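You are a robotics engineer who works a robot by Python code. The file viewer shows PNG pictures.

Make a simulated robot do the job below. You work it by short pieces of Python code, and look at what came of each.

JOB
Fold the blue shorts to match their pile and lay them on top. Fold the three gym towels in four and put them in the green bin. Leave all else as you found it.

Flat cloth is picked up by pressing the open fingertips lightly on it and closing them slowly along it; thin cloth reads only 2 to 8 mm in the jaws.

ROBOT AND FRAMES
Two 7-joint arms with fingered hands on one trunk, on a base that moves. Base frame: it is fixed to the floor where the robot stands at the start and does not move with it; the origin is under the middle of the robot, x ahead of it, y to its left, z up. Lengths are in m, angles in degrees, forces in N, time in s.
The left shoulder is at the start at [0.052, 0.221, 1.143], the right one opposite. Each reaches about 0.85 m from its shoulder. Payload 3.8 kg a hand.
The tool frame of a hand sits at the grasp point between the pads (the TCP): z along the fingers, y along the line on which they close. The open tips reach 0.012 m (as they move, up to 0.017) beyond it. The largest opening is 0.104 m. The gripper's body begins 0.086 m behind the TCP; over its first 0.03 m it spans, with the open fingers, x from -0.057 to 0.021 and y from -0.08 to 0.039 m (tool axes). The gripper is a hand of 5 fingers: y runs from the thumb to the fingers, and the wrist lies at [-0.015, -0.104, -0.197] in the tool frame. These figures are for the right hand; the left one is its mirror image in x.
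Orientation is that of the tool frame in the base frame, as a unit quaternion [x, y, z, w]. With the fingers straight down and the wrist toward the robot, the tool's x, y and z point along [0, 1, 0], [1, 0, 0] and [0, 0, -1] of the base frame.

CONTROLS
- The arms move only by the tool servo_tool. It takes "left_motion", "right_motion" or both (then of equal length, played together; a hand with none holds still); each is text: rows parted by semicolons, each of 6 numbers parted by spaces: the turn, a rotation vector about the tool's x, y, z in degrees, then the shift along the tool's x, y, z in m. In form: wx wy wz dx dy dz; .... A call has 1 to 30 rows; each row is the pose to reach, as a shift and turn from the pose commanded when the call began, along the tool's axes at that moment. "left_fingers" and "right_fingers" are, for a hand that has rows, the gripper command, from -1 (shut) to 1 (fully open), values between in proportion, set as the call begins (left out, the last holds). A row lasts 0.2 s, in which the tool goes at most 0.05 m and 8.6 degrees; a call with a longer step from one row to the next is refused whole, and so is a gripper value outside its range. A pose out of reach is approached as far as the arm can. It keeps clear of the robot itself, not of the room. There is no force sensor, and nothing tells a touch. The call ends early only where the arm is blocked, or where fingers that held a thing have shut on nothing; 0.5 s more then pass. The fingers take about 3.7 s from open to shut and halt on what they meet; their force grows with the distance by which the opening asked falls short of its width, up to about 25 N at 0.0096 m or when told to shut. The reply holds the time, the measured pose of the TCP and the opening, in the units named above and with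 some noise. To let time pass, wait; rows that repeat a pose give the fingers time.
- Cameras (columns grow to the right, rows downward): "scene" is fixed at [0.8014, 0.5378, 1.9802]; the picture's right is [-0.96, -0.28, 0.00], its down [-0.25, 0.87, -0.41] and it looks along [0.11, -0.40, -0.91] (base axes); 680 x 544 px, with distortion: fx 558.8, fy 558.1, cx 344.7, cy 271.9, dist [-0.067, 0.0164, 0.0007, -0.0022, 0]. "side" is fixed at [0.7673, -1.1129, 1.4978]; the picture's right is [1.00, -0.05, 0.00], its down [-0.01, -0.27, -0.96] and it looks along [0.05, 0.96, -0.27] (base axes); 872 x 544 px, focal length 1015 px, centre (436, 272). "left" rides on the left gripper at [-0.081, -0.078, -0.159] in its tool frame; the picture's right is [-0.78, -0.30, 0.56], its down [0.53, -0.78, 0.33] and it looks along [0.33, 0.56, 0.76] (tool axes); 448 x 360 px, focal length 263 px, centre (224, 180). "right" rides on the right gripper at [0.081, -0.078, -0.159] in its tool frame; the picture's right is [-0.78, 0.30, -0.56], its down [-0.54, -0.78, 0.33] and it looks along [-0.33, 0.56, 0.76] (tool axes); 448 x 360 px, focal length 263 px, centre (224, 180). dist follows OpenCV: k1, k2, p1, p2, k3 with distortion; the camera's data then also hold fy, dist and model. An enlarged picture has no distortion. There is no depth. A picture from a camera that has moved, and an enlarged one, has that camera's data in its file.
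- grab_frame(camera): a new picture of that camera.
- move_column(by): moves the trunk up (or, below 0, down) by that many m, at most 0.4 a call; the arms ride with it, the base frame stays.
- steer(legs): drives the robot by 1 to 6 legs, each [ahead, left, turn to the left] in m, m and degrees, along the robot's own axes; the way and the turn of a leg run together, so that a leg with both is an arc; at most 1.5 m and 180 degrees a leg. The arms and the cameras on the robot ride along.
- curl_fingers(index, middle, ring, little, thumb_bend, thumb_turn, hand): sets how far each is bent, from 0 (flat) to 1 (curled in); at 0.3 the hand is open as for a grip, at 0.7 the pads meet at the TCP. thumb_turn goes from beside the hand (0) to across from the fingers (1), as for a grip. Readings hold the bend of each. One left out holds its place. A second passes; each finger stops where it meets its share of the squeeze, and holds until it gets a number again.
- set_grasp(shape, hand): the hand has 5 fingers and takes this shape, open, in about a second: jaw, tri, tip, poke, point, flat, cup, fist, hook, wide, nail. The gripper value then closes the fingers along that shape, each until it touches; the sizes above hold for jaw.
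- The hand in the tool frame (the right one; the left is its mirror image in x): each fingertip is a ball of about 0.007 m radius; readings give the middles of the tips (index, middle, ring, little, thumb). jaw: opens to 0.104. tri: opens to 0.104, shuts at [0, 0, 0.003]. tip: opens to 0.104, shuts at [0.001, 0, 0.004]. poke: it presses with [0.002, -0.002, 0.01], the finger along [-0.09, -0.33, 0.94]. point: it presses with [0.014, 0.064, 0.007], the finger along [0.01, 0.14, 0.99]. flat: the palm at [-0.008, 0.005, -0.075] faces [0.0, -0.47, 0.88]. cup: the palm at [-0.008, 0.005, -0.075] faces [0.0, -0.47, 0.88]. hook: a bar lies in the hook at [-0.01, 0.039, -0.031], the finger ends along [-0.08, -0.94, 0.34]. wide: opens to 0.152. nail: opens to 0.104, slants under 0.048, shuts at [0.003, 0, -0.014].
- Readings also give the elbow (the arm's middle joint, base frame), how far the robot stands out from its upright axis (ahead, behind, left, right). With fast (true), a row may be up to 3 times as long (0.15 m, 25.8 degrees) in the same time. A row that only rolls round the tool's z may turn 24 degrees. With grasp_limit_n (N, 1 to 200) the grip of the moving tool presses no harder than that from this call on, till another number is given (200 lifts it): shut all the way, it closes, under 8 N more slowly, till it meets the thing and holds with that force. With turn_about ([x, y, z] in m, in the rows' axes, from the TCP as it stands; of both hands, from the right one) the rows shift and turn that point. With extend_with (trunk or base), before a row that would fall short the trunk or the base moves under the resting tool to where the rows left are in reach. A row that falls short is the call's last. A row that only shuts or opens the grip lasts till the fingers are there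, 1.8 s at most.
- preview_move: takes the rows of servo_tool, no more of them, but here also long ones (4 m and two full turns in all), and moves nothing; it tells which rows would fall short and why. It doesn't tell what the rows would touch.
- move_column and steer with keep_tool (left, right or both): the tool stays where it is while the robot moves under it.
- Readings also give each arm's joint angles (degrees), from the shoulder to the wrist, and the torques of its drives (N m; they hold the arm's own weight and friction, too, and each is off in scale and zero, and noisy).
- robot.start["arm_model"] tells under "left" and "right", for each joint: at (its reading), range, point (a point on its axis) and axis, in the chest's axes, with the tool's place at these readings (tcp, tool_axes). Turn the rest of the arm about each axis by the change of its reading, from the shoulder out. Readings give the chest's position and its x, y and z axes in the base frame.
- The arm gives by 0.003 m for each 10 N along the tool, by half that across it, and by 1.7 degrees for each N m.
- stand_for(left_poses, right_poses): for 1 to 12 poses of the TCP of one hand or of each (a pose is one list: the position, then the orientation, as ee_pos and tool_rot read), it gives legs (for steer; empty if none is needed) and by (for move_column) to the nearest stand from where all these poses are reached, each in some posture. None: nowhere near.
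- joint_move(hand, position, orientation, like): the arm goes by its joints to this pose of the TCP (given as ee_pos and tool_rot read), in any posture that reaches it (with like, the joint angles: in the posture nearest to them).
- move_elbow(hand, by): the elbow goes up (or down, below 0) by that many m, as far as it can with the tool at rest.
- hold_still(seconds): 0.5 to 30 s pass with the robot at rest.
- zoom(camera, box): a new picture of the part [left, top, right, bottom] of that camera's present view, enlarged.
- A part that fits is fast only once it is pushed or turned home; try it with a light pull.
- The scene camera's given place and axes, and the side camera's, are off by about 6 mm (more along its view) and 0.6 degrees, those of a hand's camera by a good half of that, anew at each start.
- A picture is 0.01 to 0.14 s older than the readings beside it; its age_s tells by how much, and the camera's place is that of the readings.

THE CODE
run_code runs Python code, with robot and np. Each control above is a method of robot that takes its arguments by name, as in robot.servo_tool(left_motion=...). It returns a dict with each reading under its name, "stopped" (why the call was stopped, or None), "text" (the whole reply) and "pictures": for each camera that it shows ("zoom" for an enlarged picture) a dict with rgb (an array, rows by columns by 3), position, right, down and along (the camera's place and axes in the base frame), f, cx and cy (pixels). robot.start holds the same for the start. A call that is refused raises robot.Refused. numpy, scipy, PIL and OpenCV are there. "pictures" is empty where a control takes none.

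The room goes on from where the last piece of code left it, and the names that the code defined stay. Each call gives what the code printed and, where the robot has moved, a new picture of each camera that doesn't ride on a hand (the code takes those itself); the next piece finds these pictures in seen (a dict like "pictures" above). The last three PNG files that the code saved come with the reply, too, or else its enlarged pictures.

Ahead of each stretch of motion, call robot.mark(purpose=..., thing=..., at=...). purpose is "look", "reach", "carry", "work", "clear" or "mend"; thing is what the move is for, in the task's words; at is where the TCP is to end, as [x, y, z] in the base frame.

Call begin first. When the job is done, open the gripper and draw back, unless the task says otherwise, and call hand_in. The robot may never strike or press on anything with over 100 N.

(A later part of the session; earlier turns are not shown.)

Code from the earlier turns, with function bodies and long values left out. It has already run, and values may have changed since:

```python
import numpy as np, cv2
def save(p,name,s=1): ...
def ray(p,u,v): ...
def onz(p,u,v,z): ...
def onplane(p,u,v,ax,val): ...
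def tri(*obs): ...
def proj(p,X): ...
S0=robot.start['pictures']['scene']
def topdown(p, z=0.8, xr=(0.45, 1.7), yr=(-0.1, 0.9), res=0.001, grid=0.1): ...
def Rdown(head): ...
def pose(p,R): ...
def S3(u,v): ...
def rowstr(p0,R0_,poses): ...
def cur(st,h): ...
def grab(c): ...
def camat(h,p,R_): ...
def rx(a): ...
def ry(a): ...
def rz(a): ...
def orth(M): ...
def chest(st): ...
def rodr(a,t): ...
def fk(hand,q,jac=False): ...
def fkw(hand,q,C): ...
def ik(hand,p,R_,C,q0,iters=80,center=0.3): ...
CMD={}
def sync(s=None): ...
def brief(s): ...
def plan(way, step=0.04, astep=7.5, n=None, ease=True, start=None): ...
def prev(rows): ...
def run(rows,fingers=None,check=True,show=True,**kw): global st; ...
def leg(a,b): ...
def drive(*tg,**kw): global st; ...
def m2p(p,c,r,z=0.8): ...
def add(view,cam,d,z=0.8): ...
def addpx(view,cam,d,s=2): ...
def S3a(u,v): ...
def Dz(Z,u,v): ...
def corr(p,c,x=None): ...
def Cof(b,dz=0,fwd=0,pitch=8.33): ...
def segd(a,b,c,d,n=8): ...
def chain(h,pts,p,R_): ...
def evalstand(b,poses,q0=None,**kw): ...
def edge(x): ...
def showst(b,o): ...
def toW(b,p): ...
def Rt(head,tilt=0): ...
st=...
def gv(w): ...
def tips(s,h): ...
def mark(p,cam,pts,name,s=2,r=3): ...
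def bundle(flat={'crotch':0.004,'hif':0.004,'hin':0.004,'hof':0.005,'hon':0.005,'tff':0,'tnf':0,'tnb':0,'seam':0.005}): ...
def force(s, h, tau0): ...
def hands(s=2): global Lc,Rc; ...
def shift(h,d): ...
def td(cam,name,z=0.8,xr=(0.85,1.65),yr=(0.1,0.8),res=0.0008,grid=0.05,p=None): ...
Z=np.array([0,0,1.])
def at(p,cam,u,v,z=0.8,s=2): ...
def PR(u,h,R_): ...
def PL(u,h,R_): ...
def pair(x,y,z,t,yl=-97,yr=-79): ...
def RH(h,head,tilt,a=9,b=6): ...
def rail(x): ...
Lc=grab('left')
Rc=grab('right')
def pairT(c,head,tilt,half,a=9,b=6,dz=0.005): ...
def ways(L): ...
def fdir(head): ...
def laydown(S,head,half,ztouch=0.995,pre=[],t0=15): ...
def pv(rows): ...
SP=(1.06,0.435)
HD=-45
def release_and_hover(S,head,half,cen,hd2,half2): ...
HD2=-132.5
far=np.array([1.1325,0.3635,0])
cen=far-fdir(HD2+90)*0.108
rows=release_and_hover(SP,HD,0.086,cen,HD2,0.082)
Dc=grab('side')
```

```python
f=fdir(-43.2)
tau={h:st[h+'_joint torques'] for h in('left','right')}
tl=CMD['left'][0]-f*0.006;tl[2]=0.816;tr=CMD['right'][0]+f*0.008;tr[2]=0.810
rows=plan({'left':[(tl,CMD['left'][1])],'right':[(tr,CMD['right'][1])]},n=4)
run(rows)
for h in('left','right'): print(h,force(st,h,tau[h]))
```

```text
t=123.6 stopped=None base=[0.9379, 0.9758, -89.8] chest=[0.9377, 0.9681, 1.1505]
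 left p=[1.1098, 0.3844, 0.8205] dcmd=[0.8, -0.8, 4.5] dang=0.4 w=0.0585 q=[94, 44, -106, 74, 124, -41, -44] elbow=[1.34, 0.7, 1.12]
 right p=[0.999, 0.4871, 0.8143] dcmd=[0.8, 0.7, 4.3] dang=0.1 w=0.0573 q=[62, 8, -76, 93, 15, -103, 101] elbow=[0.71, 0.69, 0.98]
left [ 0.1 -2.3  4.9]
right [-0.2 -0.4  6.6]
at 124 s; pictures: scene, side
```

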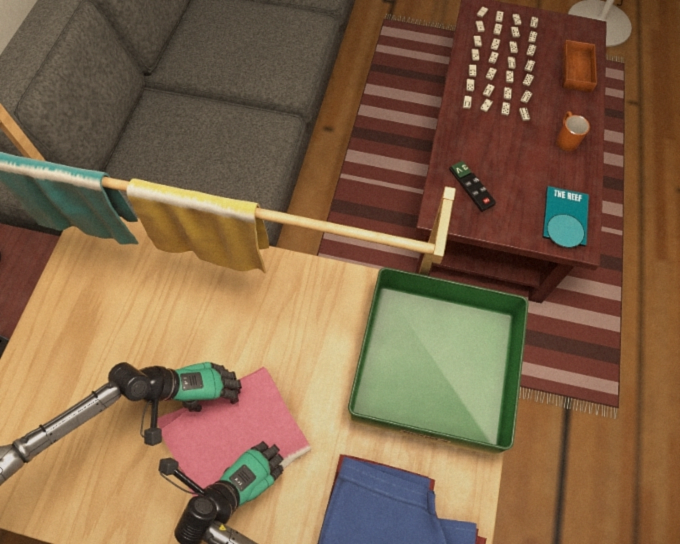

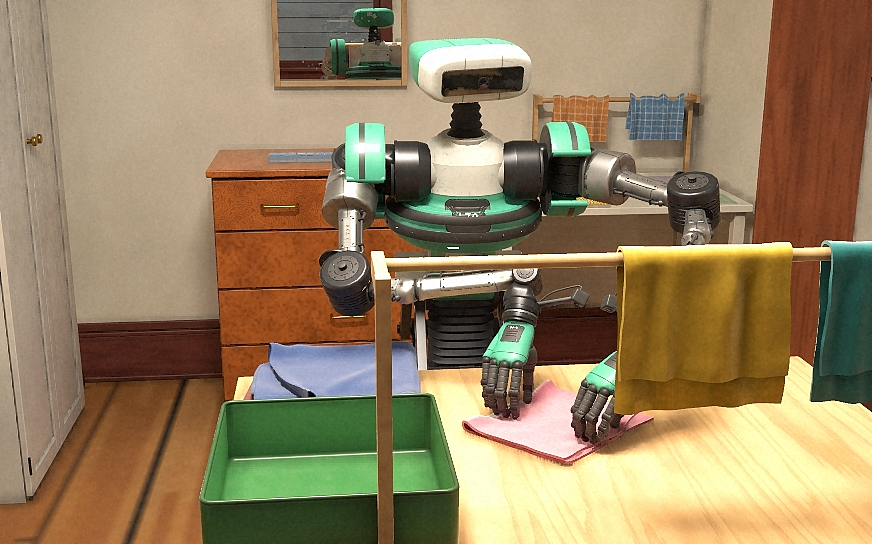

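```python
robot.mark(purpose='work',thing='pink gym towel',at=[float(v) for v in CMD['left'][0]+Z*0.2])
run({h:[CMD[h]]*2 for h in('left','right')},fingers={'left':-1,'right':-1},check=False)
for h in('left','right'): print(h,st[h+'_fingertips'],force(st,h,tau[h]))
hands()
```

```text
t=126.9 stopped=None base=[0.9379, 0.9757, -89.8] chest=[0.938, 0.9677, 1.1503]
 left p=[1.1081, 0.385, 0.8209] dcmd=[-0.9, -0.2, 4.9] dang=0.4 w=0.0019 q=[94, 44, -106, 74, 124, -41, -44] elbow=[1.34, 0.7, 1.12]
 right p=[1.0007, 0.4867, 0.8145] dcmd=[2.5, 0.3, 4.5] dang=0.3 w=0.0000 q=[62, 8, -76, 93, 15, -103, 101] elbow=[0.71, 0.68, 0.98]
left [[-0.0058, 0.0037, 0.0048], [0.0104, 0.0056, 0.0027], [0.0279, 0.0006, 0.0012], [0.0416, 0.0004, -0.0121], [-0.0011, -0.0139, 0.0015]] [-2.  -0.9  5.5]
right [[0.0067, 0.003, 0.0029], [-0.0106, 0.004, 0.0021], [-0.0274, -0.0006, -0.0004], [-0.0419, 0.0, -0.0123], [0.0009, -0.0125, 0.0028]] [ 2.4 -1.2  7.1]
at 127 s; pictures: scene, side, l.png, r.png
```

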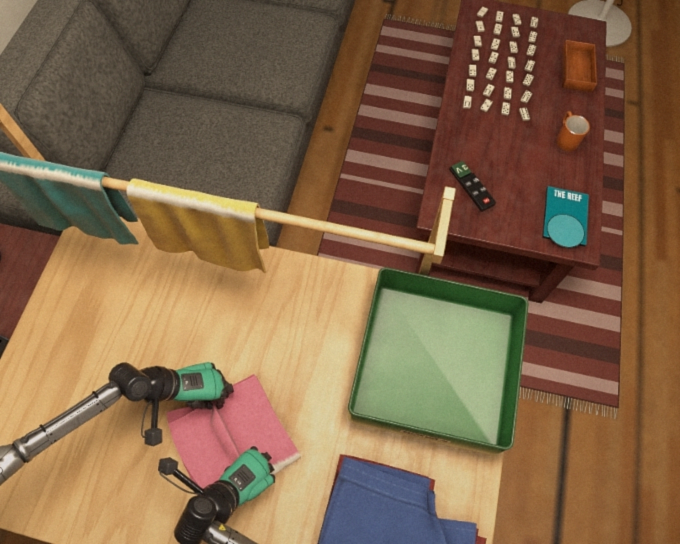

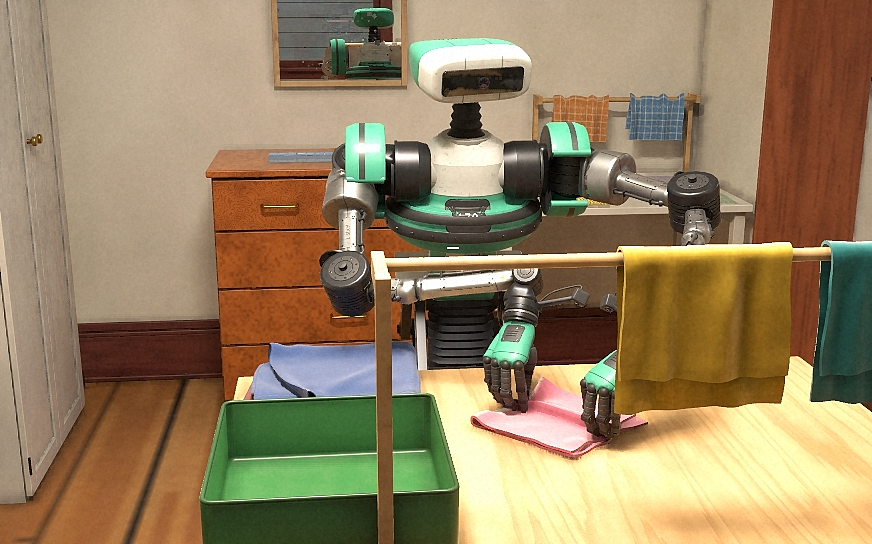

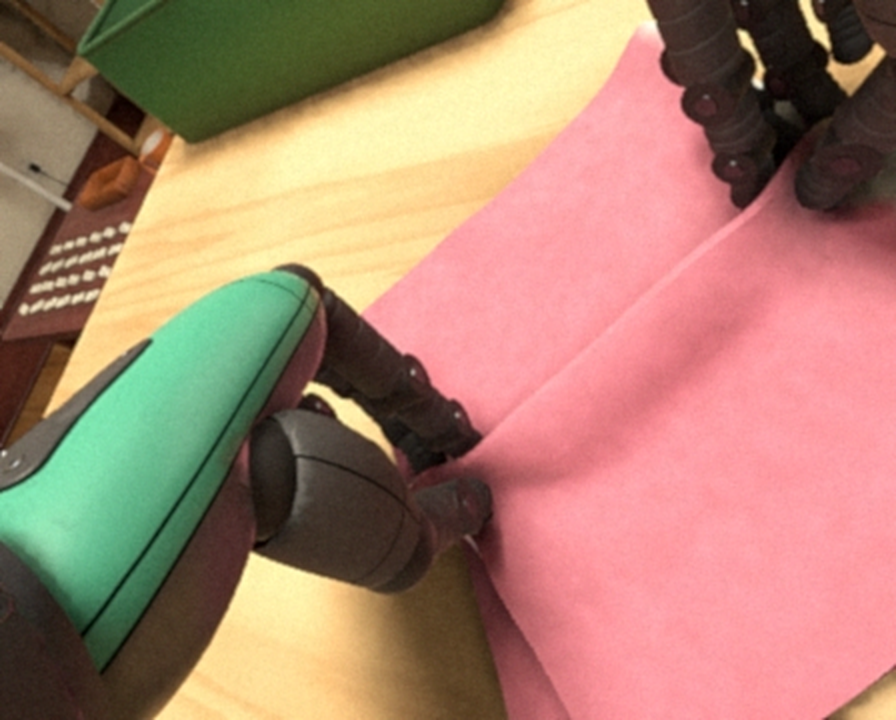

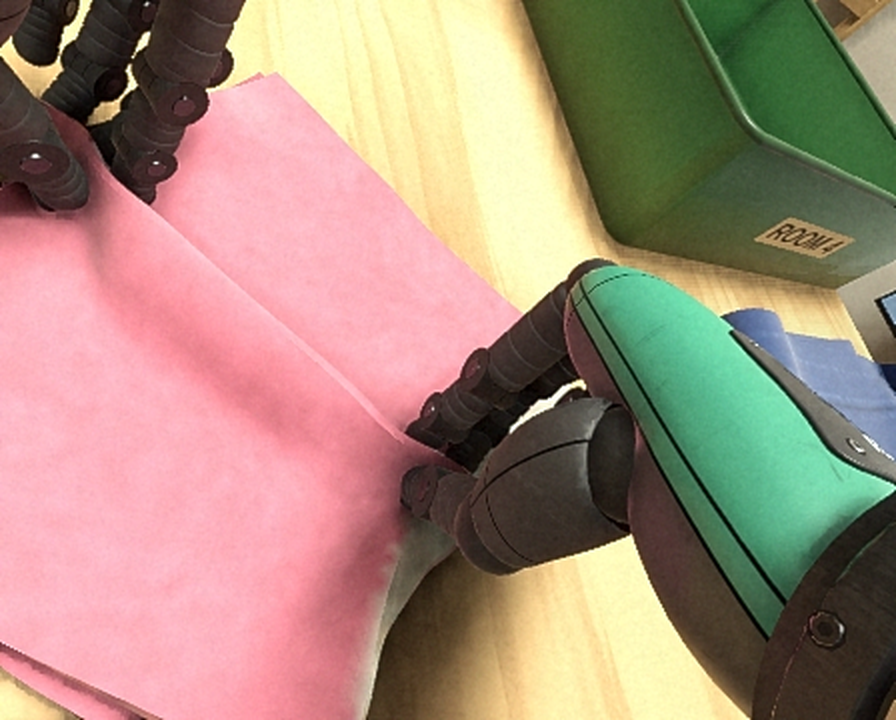

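```python
def liftcarry(head):
    b=st['robot x, y, heading']
    c=(CMD['left'][0]+CMD['right'][0])/2-Z*0.003;half=np.linalg.norm((CMD['left'][0]-CMD['right'][0])[:2])/2
    a={h:[shift(h,[0,0,z]) for z in(0.005,0.014,0.032,0.058,0.088)] for h in('left','right')}
    e=toW(b,[0.60,0,1.015])
    bb=plan(ways([pairT(c+Z*0.125+(e-c)*np.array([0.12,0.12,0]),head+6,1,half+0.001,5.5,13),pairT(e,b[2],10,half+0.002,8,10)]),step=0.035,start={h:a[h][-1] for h in a})
    return {h:a[h]+bb[h] for h in a},half+0.002
rows,HALF=liftcarry(HD2)
print(len(rows['left']),HALF)
robot.mark(purpose='carry',thing='pink gym towel',at=[0.77,0.21,0.835])
run(rows)
hands();z=robot.zoom(camera='side',box=[380,230,660,450])['pictures']['zoom'];save(z,'z1.png')
```

```text
13 0.07700057116869038
t=130.1 stopped=None base=[0.9379, 0.9757, -89.8] chest=[0.9383, 0.9662, 1.1501]
 left p=[1.0159, 0.3757, 1.02] dcmd=[-1.1, -0.3, 0.0] dang=0.4 w=0.0000 q=[131, 38, -122, 103, 70, -42, 70] elbow=[1.32, 0.72, 1.26]
 right p=[0.8669, 0.3766, 1.0161] dcmd=[3.9, 1.2, 1.1] dang=0.3 w=0.0000 q=[81, 40, -62, 104, 48, -72, 50] elbow=[0.55, 0.69, 1.09]
at 131 s; pictures: scene, side, l.png, r.png, z1.png
```

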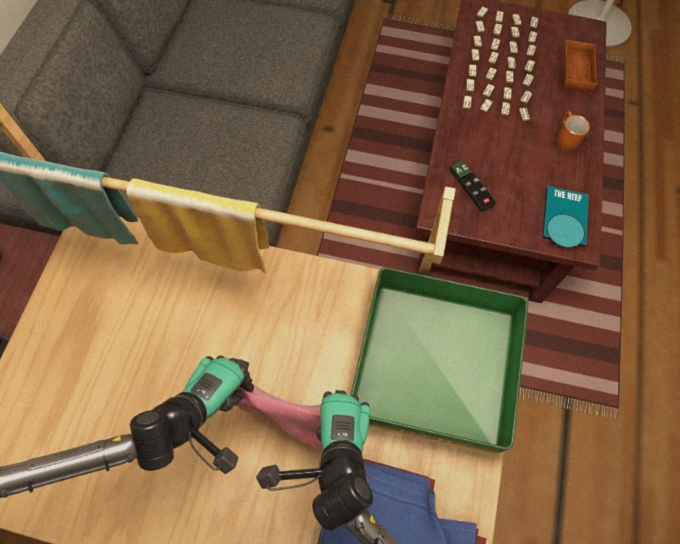

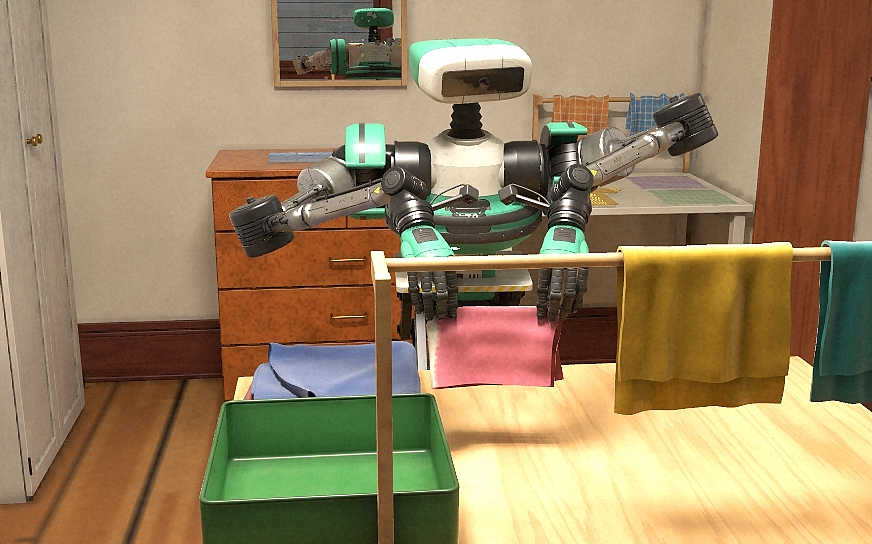

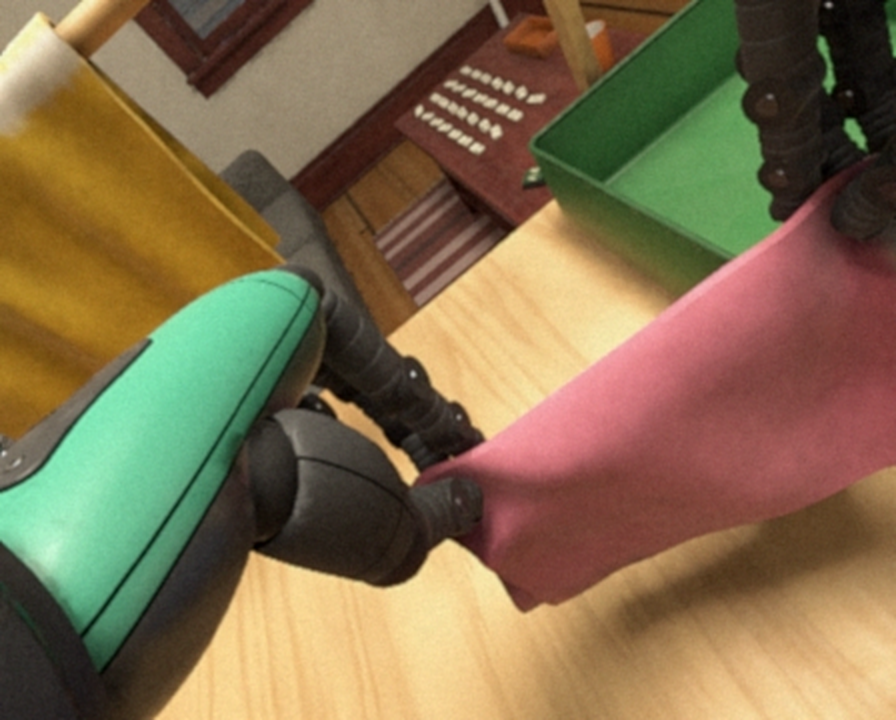

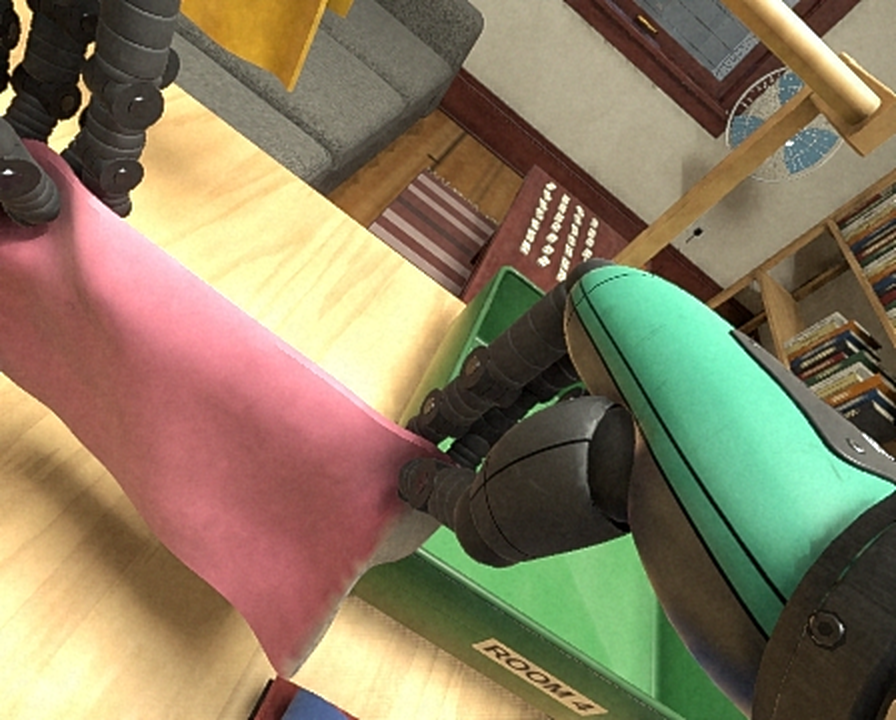

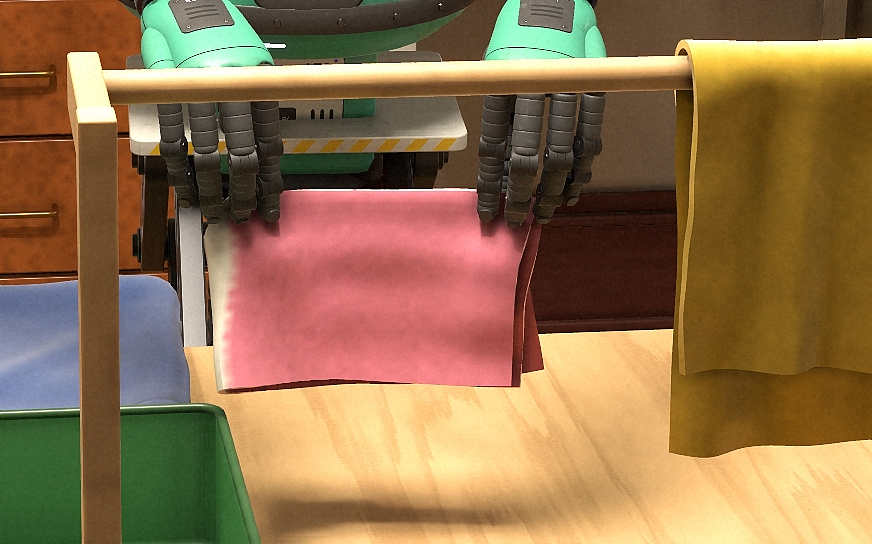

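```python
def drive(*tg,**kw):
    global st
    a=st['robot x, y, heading'];h0=a[2];legs=[]
    off={h:CMD[h][0]-cur(st,h)[0] for h in CMD}
    for b in tg: legs.append(leg(a,b));a=b
    st=robot.steer(legs=legs,**kw);sync()
    if not st['stopped']:
        for h in CMD: CMD[h]=(CMD[h][0]+rz(st['robot x, y, heading'][2]-h0)@off[h],CMD[h][1])
    brief(st);return st
drive((0.657,0.948,-87))
hands();td('scene','t1.png',z=0.885,xr=(0.48,0.92),yr=(-0.03,0.42),res=0.0005,p=S0)
```

```text
t=133.7 stopped=None base=[0.6599, 0.9516, -86.6] chest=[0.6608, 0.938, 1.1502]
 left p=[0.768, 0.3524, 1.0201] dcmd=[-1.1, -0.3, 0.0] dang=0.0 w=0.0000 q=[131, 38, -122, 103, 70, -42, 70] elbow=[1.05, 0.71, 1.26]
 right p=[0.6189, 0.3456, 1.0166] dcmd=[3.8, 1.4, 1.1] dang=0.0 w=0.0000 q=[81, 40, -62, 104, 48, -72, 50] elbow=[0.29, 0.64, 1.09]
at 134 s; pictures: scene, side, l.png, r.png, t1.png
```

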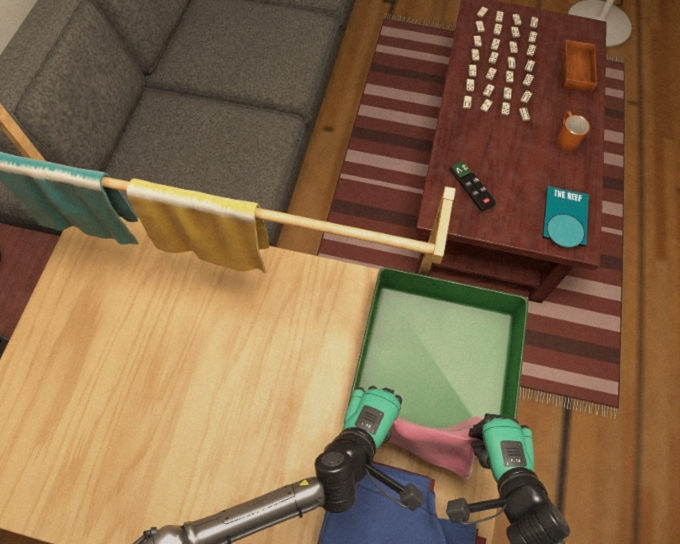

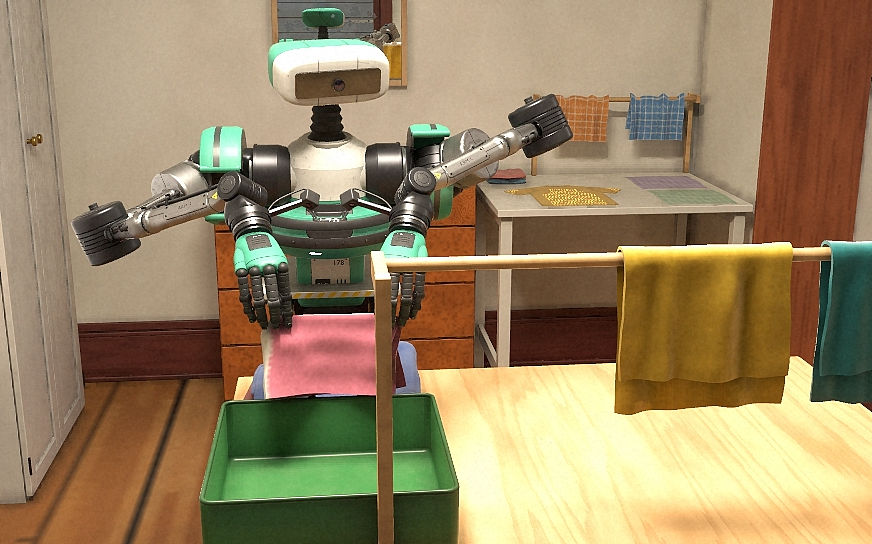

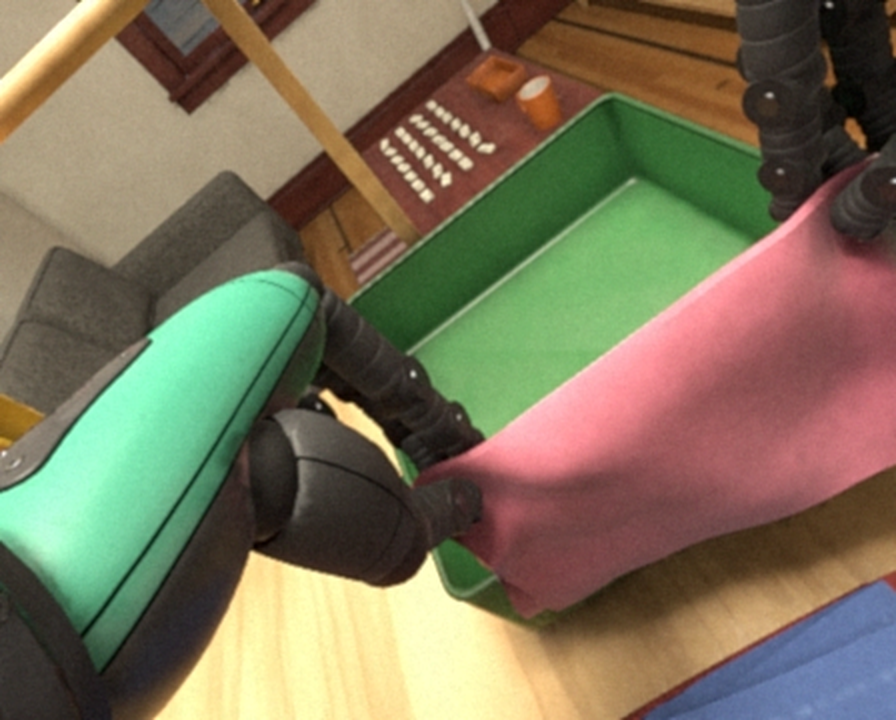

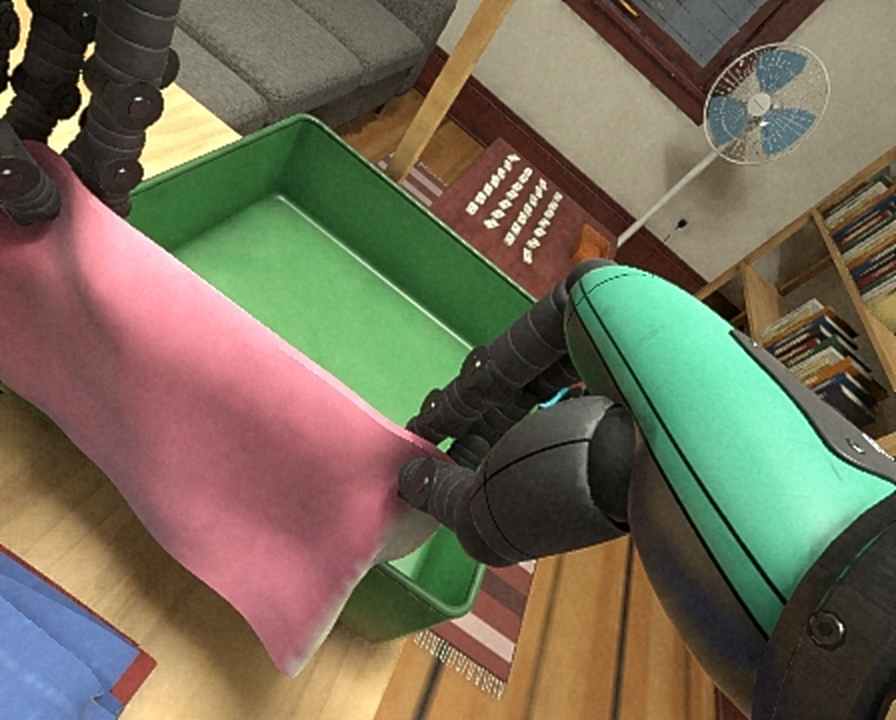

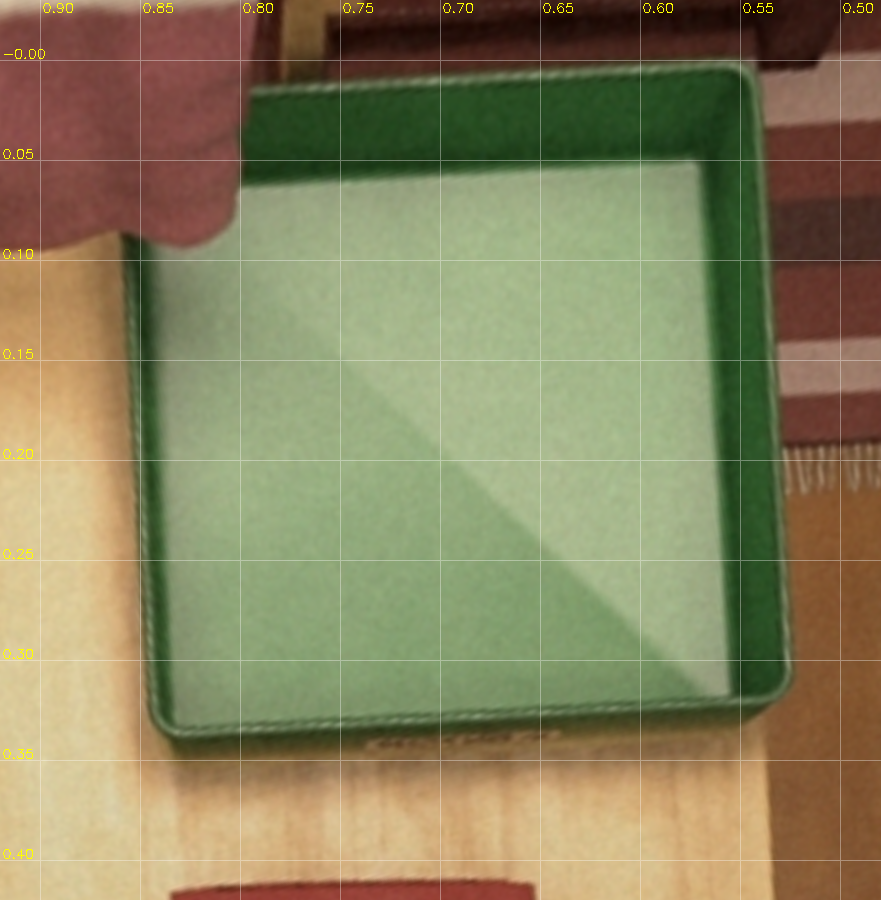

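```python
def binlay(yfar,zf,half,t0=33,t1=27,xc=0.692,zend=0.034):
    # yfar: where the free edges come to lie; zf: height of what it is laid on
    f=fdir(-87.3);o=np.array([xc,0.169,0])+f*(0.169-yfar)
    P=lambda d,z,t:pairT(o-f*d+Z*z,-87.3,t,half,6.5,12)
    a=plan(ways([P(0.11,max(1.012,zf+0.15),22),P(0.015,max(0.965,zf+0.135),t0),P(-0.003,zf+0.112,t0)]),step=0.035)
    b=plan(ways([P(0.01,zf+0.096,t0),P(0.05,zf+0.064,(t0+t1)/2),P(0.092,zf+zend,t1)]),step=0.018,start={h:a[h][-1] for h in a},ease=False)
    rel=ways([P(0.093,zf+zend+0.001,t1-2),P(0.095,zf+zend+0.002,t1-5),P(0.098,zf+zend+0.003,t1-8),P(0.102,zf+zend+0.005,t1-11),P(0.107,zf+zend+0.008,t1-14),P(0.114,zf+zend+0.013,t1-16),P(0.122,zf+zend+0.026,t1-17)])
    up=plan(ways([P(0.135,max(0.93,zf+zend+0.07),12),P(0.20,1.02,22),P(0.22,1.08,30)]),start={h:rel[h][-1] for h in a},ease=False)
    return {h:a[h]+b[h] for h in a},{h:rel[h]+up[h] for h in a}
for yf in(0.10,0.115,0.13):
    r1,r2=binlay(yf,0.80,0.0755);print(yf,len(r1['left']),len(r2['left']),prev({h:r1[h]+r2[h] for h in r1}))
```

```text
0.1 17 14 left hand would fall short: row 9, 10, 11 (row 9: the arm is stretched; short by 0.018 m and 0.0 degrees; another posture of the arm reaches the last pose; with extend_with the robot looks for a place from which the rows are in reach) | right hand would fall short: row 10 (row 10: the arm is stretched; short by 0.016 m and 0.0 degrees; another posture of the arm reaches the last pose; with extend_with the robot looks for a place from which the rows are in reach)
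0.115 17 14 every row is in reach
0.13 16 14 every row is in reach
at 135 s; pictures: scene, side
```

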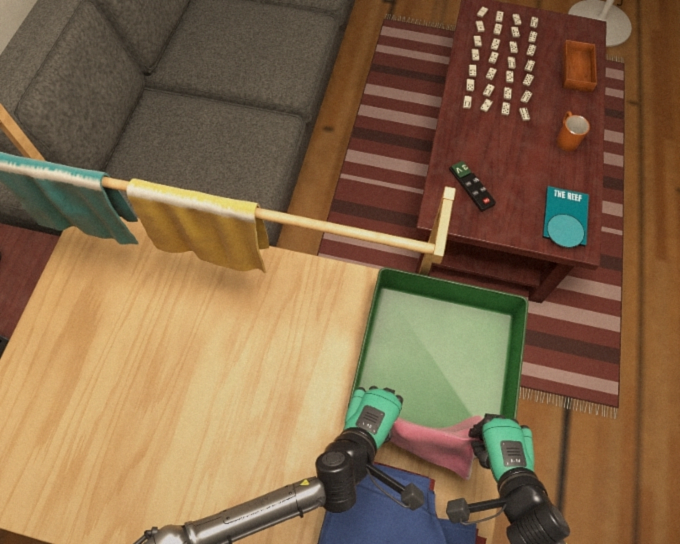

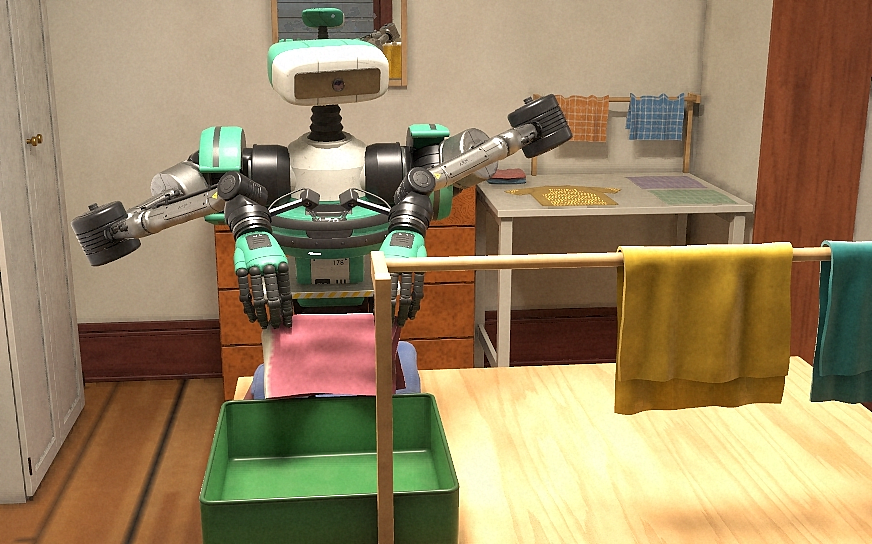

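```python
r1,r2=binlay(0.118,0.80,0.0755)
run(r1)
hands();z=robot.zoom(camera='scene',box=[330,260,550,460])['pictures']['zoom'];save(z,'z1.png')
```

```text
t=139.2 stopped=None base=[0.6554, 0.9509, -86.7] chest=[0.6582, 0.9381, 1.1502]
 left p=[0.7618, 0.2126, 0.8401] dcmd=[-3.7, -0.9, 1.1] dang=0.2 w=0.0000 q=[85, 24, -100, 65, 13, -27, 83] elbow=[0.99, 0.65, 1.08]
 right p=[0.6164, 0.2077, 0.8356] dcmd=[1.7, 1.3, 1.6] dang=0.3 w=0.0000 q=[62, 24, -62, 68, 12, -32, 49] elbow=[0.36, 0.65, 0.99]
at 140 s; pictures: scene, side, l.png, r.png, z1.png
```

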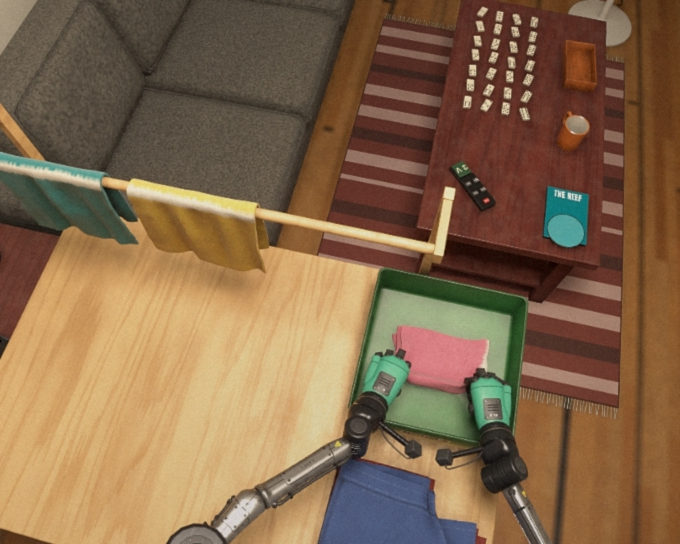

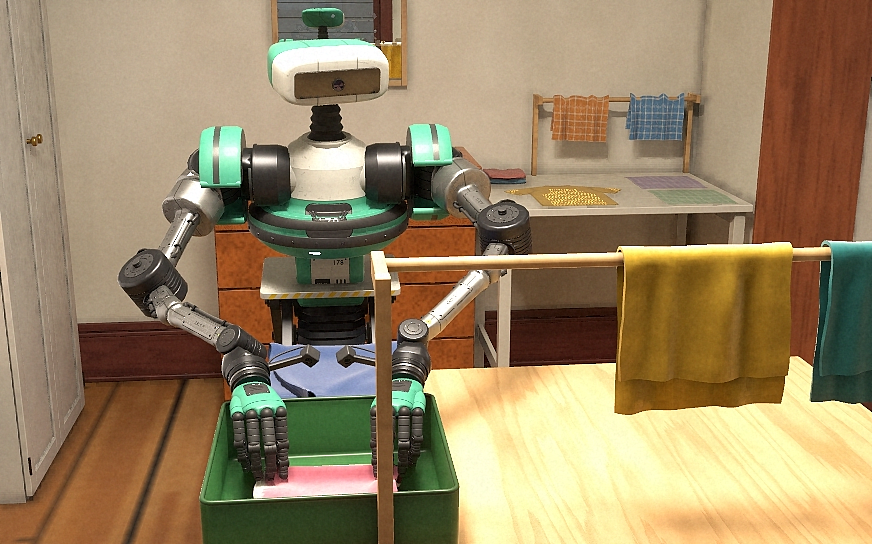

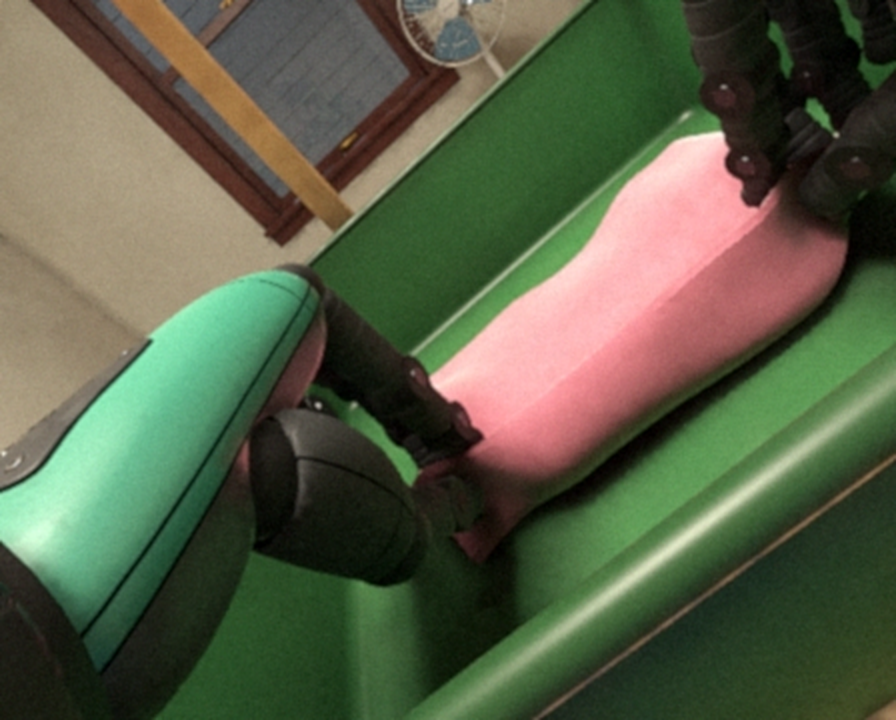

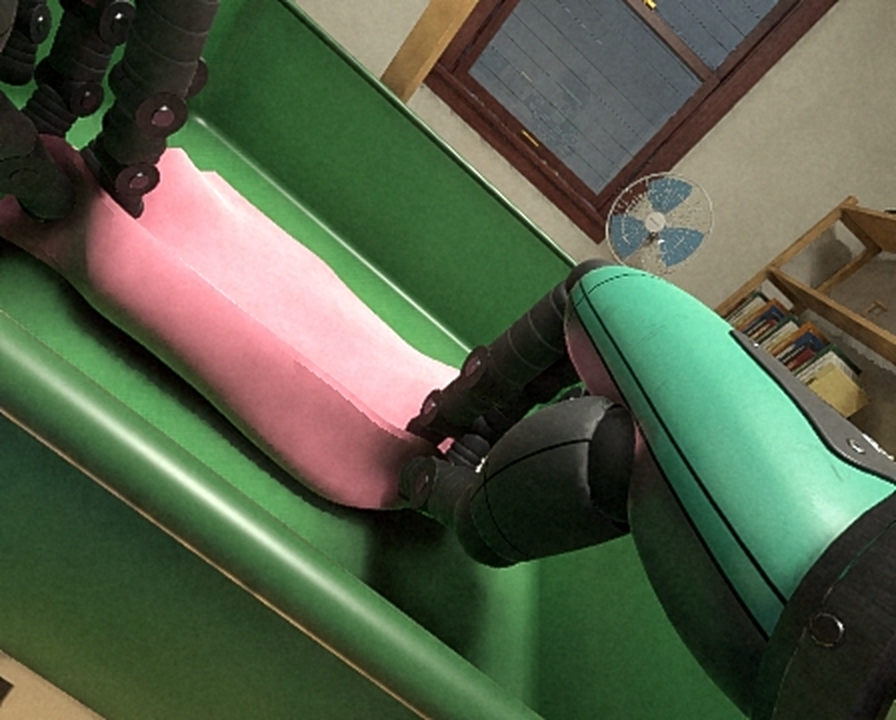

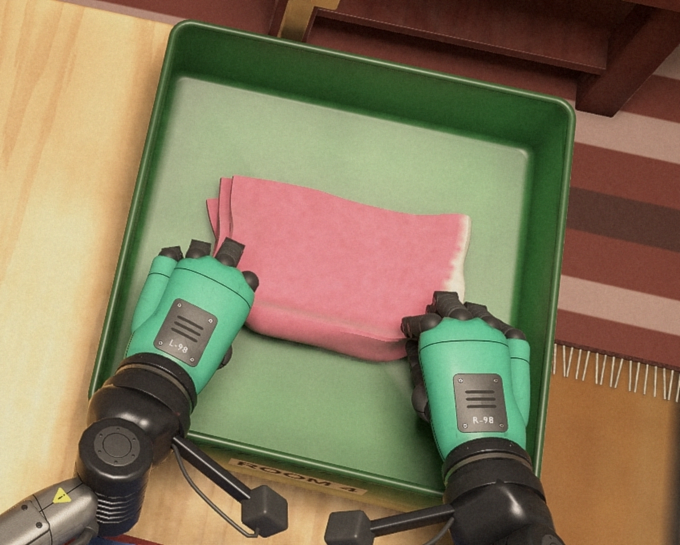

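```python
def binrel(yfar,zf,half,d0,xc=0.692,zend=0.034,t1=19):
    f=fdir(-87.3);o=np.array([xc,0.169,0])+f*(0.169-yfar)
    P=lambda d,z,t:pairT(o-f*d+Z*z,-87.3,t,half,6.5,12)
    e=zf+zend
    rel=ways([P(d0+0.001,e+0.001,t1-1),P(d0+0.002,e+0.002,t1-3),P(d0+0.004,e+0.003,t1-5),P(d0+0.007,e+0.005,t1-7),P(d0+0.011,e+0.009,t1-9),P(d0+0.016,e+0.018,t1-10),P(d0+0.02,e+0.035,t1-10)])
    up=plan(ways([P(d0+0.025,max(0.935,e+0.075),12),P(0.20,1.03,24),P(0.22,1.09,32)]),start={h:rel[h][-1] for h in rel},ease=False)
    return P,{h:rel[h]+up[h] for h in rel}
P,r2=binrel(0.118,0.80,0.0745,0.107)
run(plan(ways([P(0.107,0.834,19)]),n=3),show=False)
robot.mark(purpose='clear',thing='pink gym towel',at=[float(v) for v in r2['left'][-1][0]])
run(r2,fingers={'left':gv(0.052),'right':gv(0.052)})
hands();z=robot.zoom(camera='scene',box=[330,260,550,460])['pictures']['zoom'];save(z,'z1.png')
```

```text
t=144.5 stopped=None base=[0.6554, 0.9509, -86.7] chest=[0.6585, 0.938, 1.1513]
 left p=[0.7562, 0.3405, 1.095] dcmd=[-2.3, -0.8, 0.0] dang=0.3 w=0.0522 q=[119, 45, -104, 113, 37, -53, 78] elbow=[1.08, 0.71, 1.22]
 right p=[0.6129, 0.3355, 1.0912] dcmd=[3.3, 1.2, 1.2] dang=0.1 w=0.0522 q=[77, 43, -57, 114, 29, -68, 52] elbow=[0.27, 0.65, 1.08]
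at 145 s; pictures: scene, side, l.png, r.png, z1.png
```

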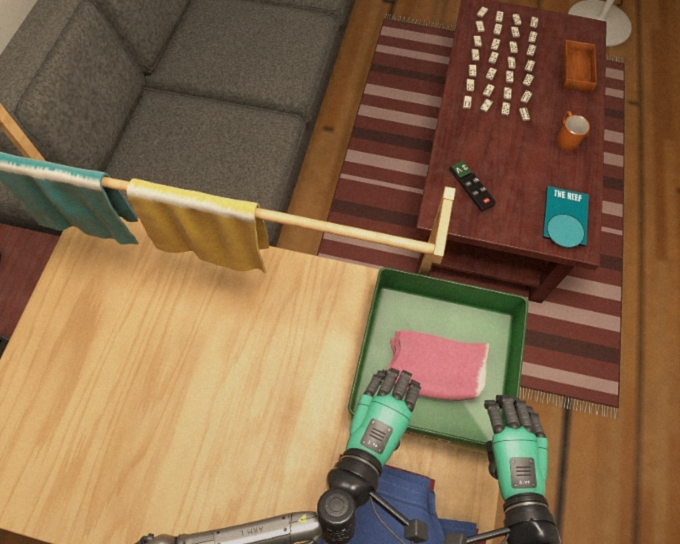

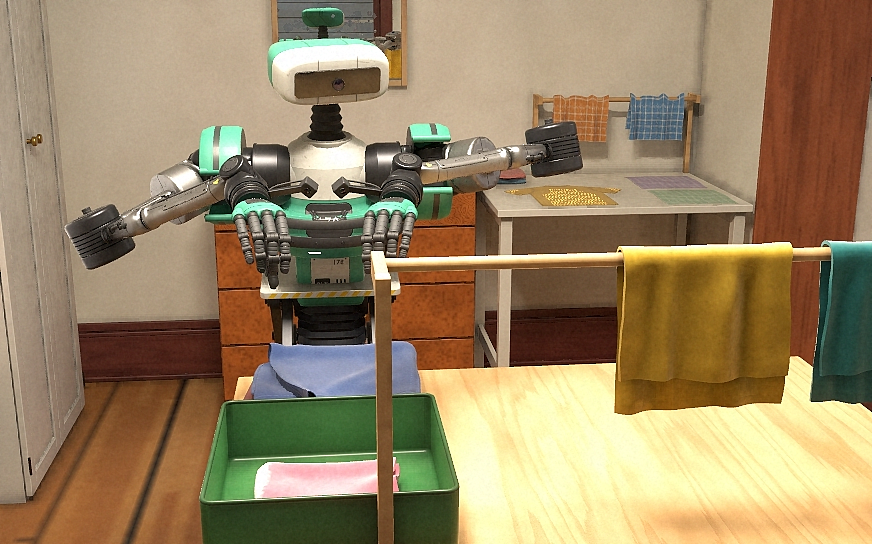

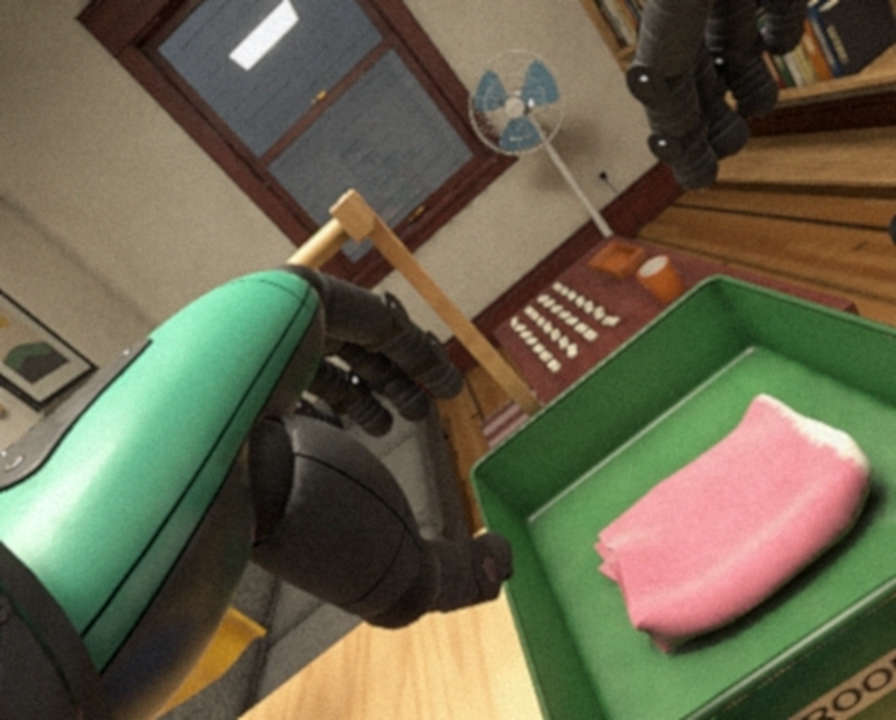

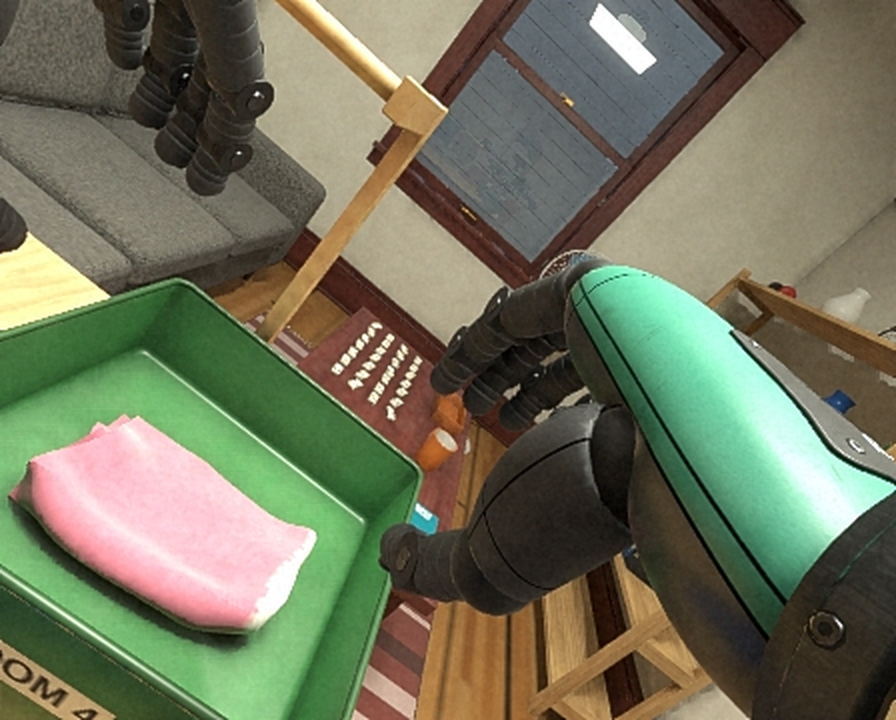

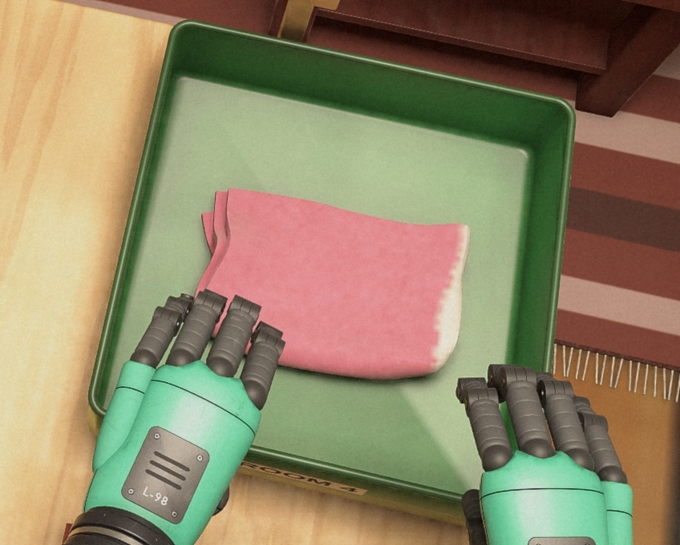

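```python
sync()
Dc=grab('side');print('pink top',onplane(corr(Dc,'side'),320,462,1,0.225).round(3))
Zs=robot.zoom(camera='scene',box=[0,110,290,342])['pictures']['zoom']
mark(Zs,'scene',[rail(x) for x in np.arange(1.0,1.62,0.05)],'z1.png',s=2)
robot.mark(purpose='reach',thing='yellow gym towel',at=[1.27,0.125,1.175])
drive((1.14,0.978,-87))
```

```text
pink top [0.675 0.225 0.842]
t=147.8 stopped=None base=[1.1442, 0.9796, -87.2] chest=[1.1422, 0.9642, 1.1511]
 left p=[1.2347, 0.366, 1.0952] dcmd=[0.0, 0.0, 0.0] dang=0.0 w=0.0522 q=[119, 45, -104, 113, 37, -53, 78] elbow=[1.56, 0.73, 1.22]
 right p=[1.0913, 0.362, 1.0907] dcmd=[0.0, 0.0, 0.0] dang=0.0 w=0.0522 q=[77, 43, -57, 114, 29, -68, 52] elbow=[0.76, 0.68, 1.08]
at 148 s; pictures: scene, side, z1.png
```

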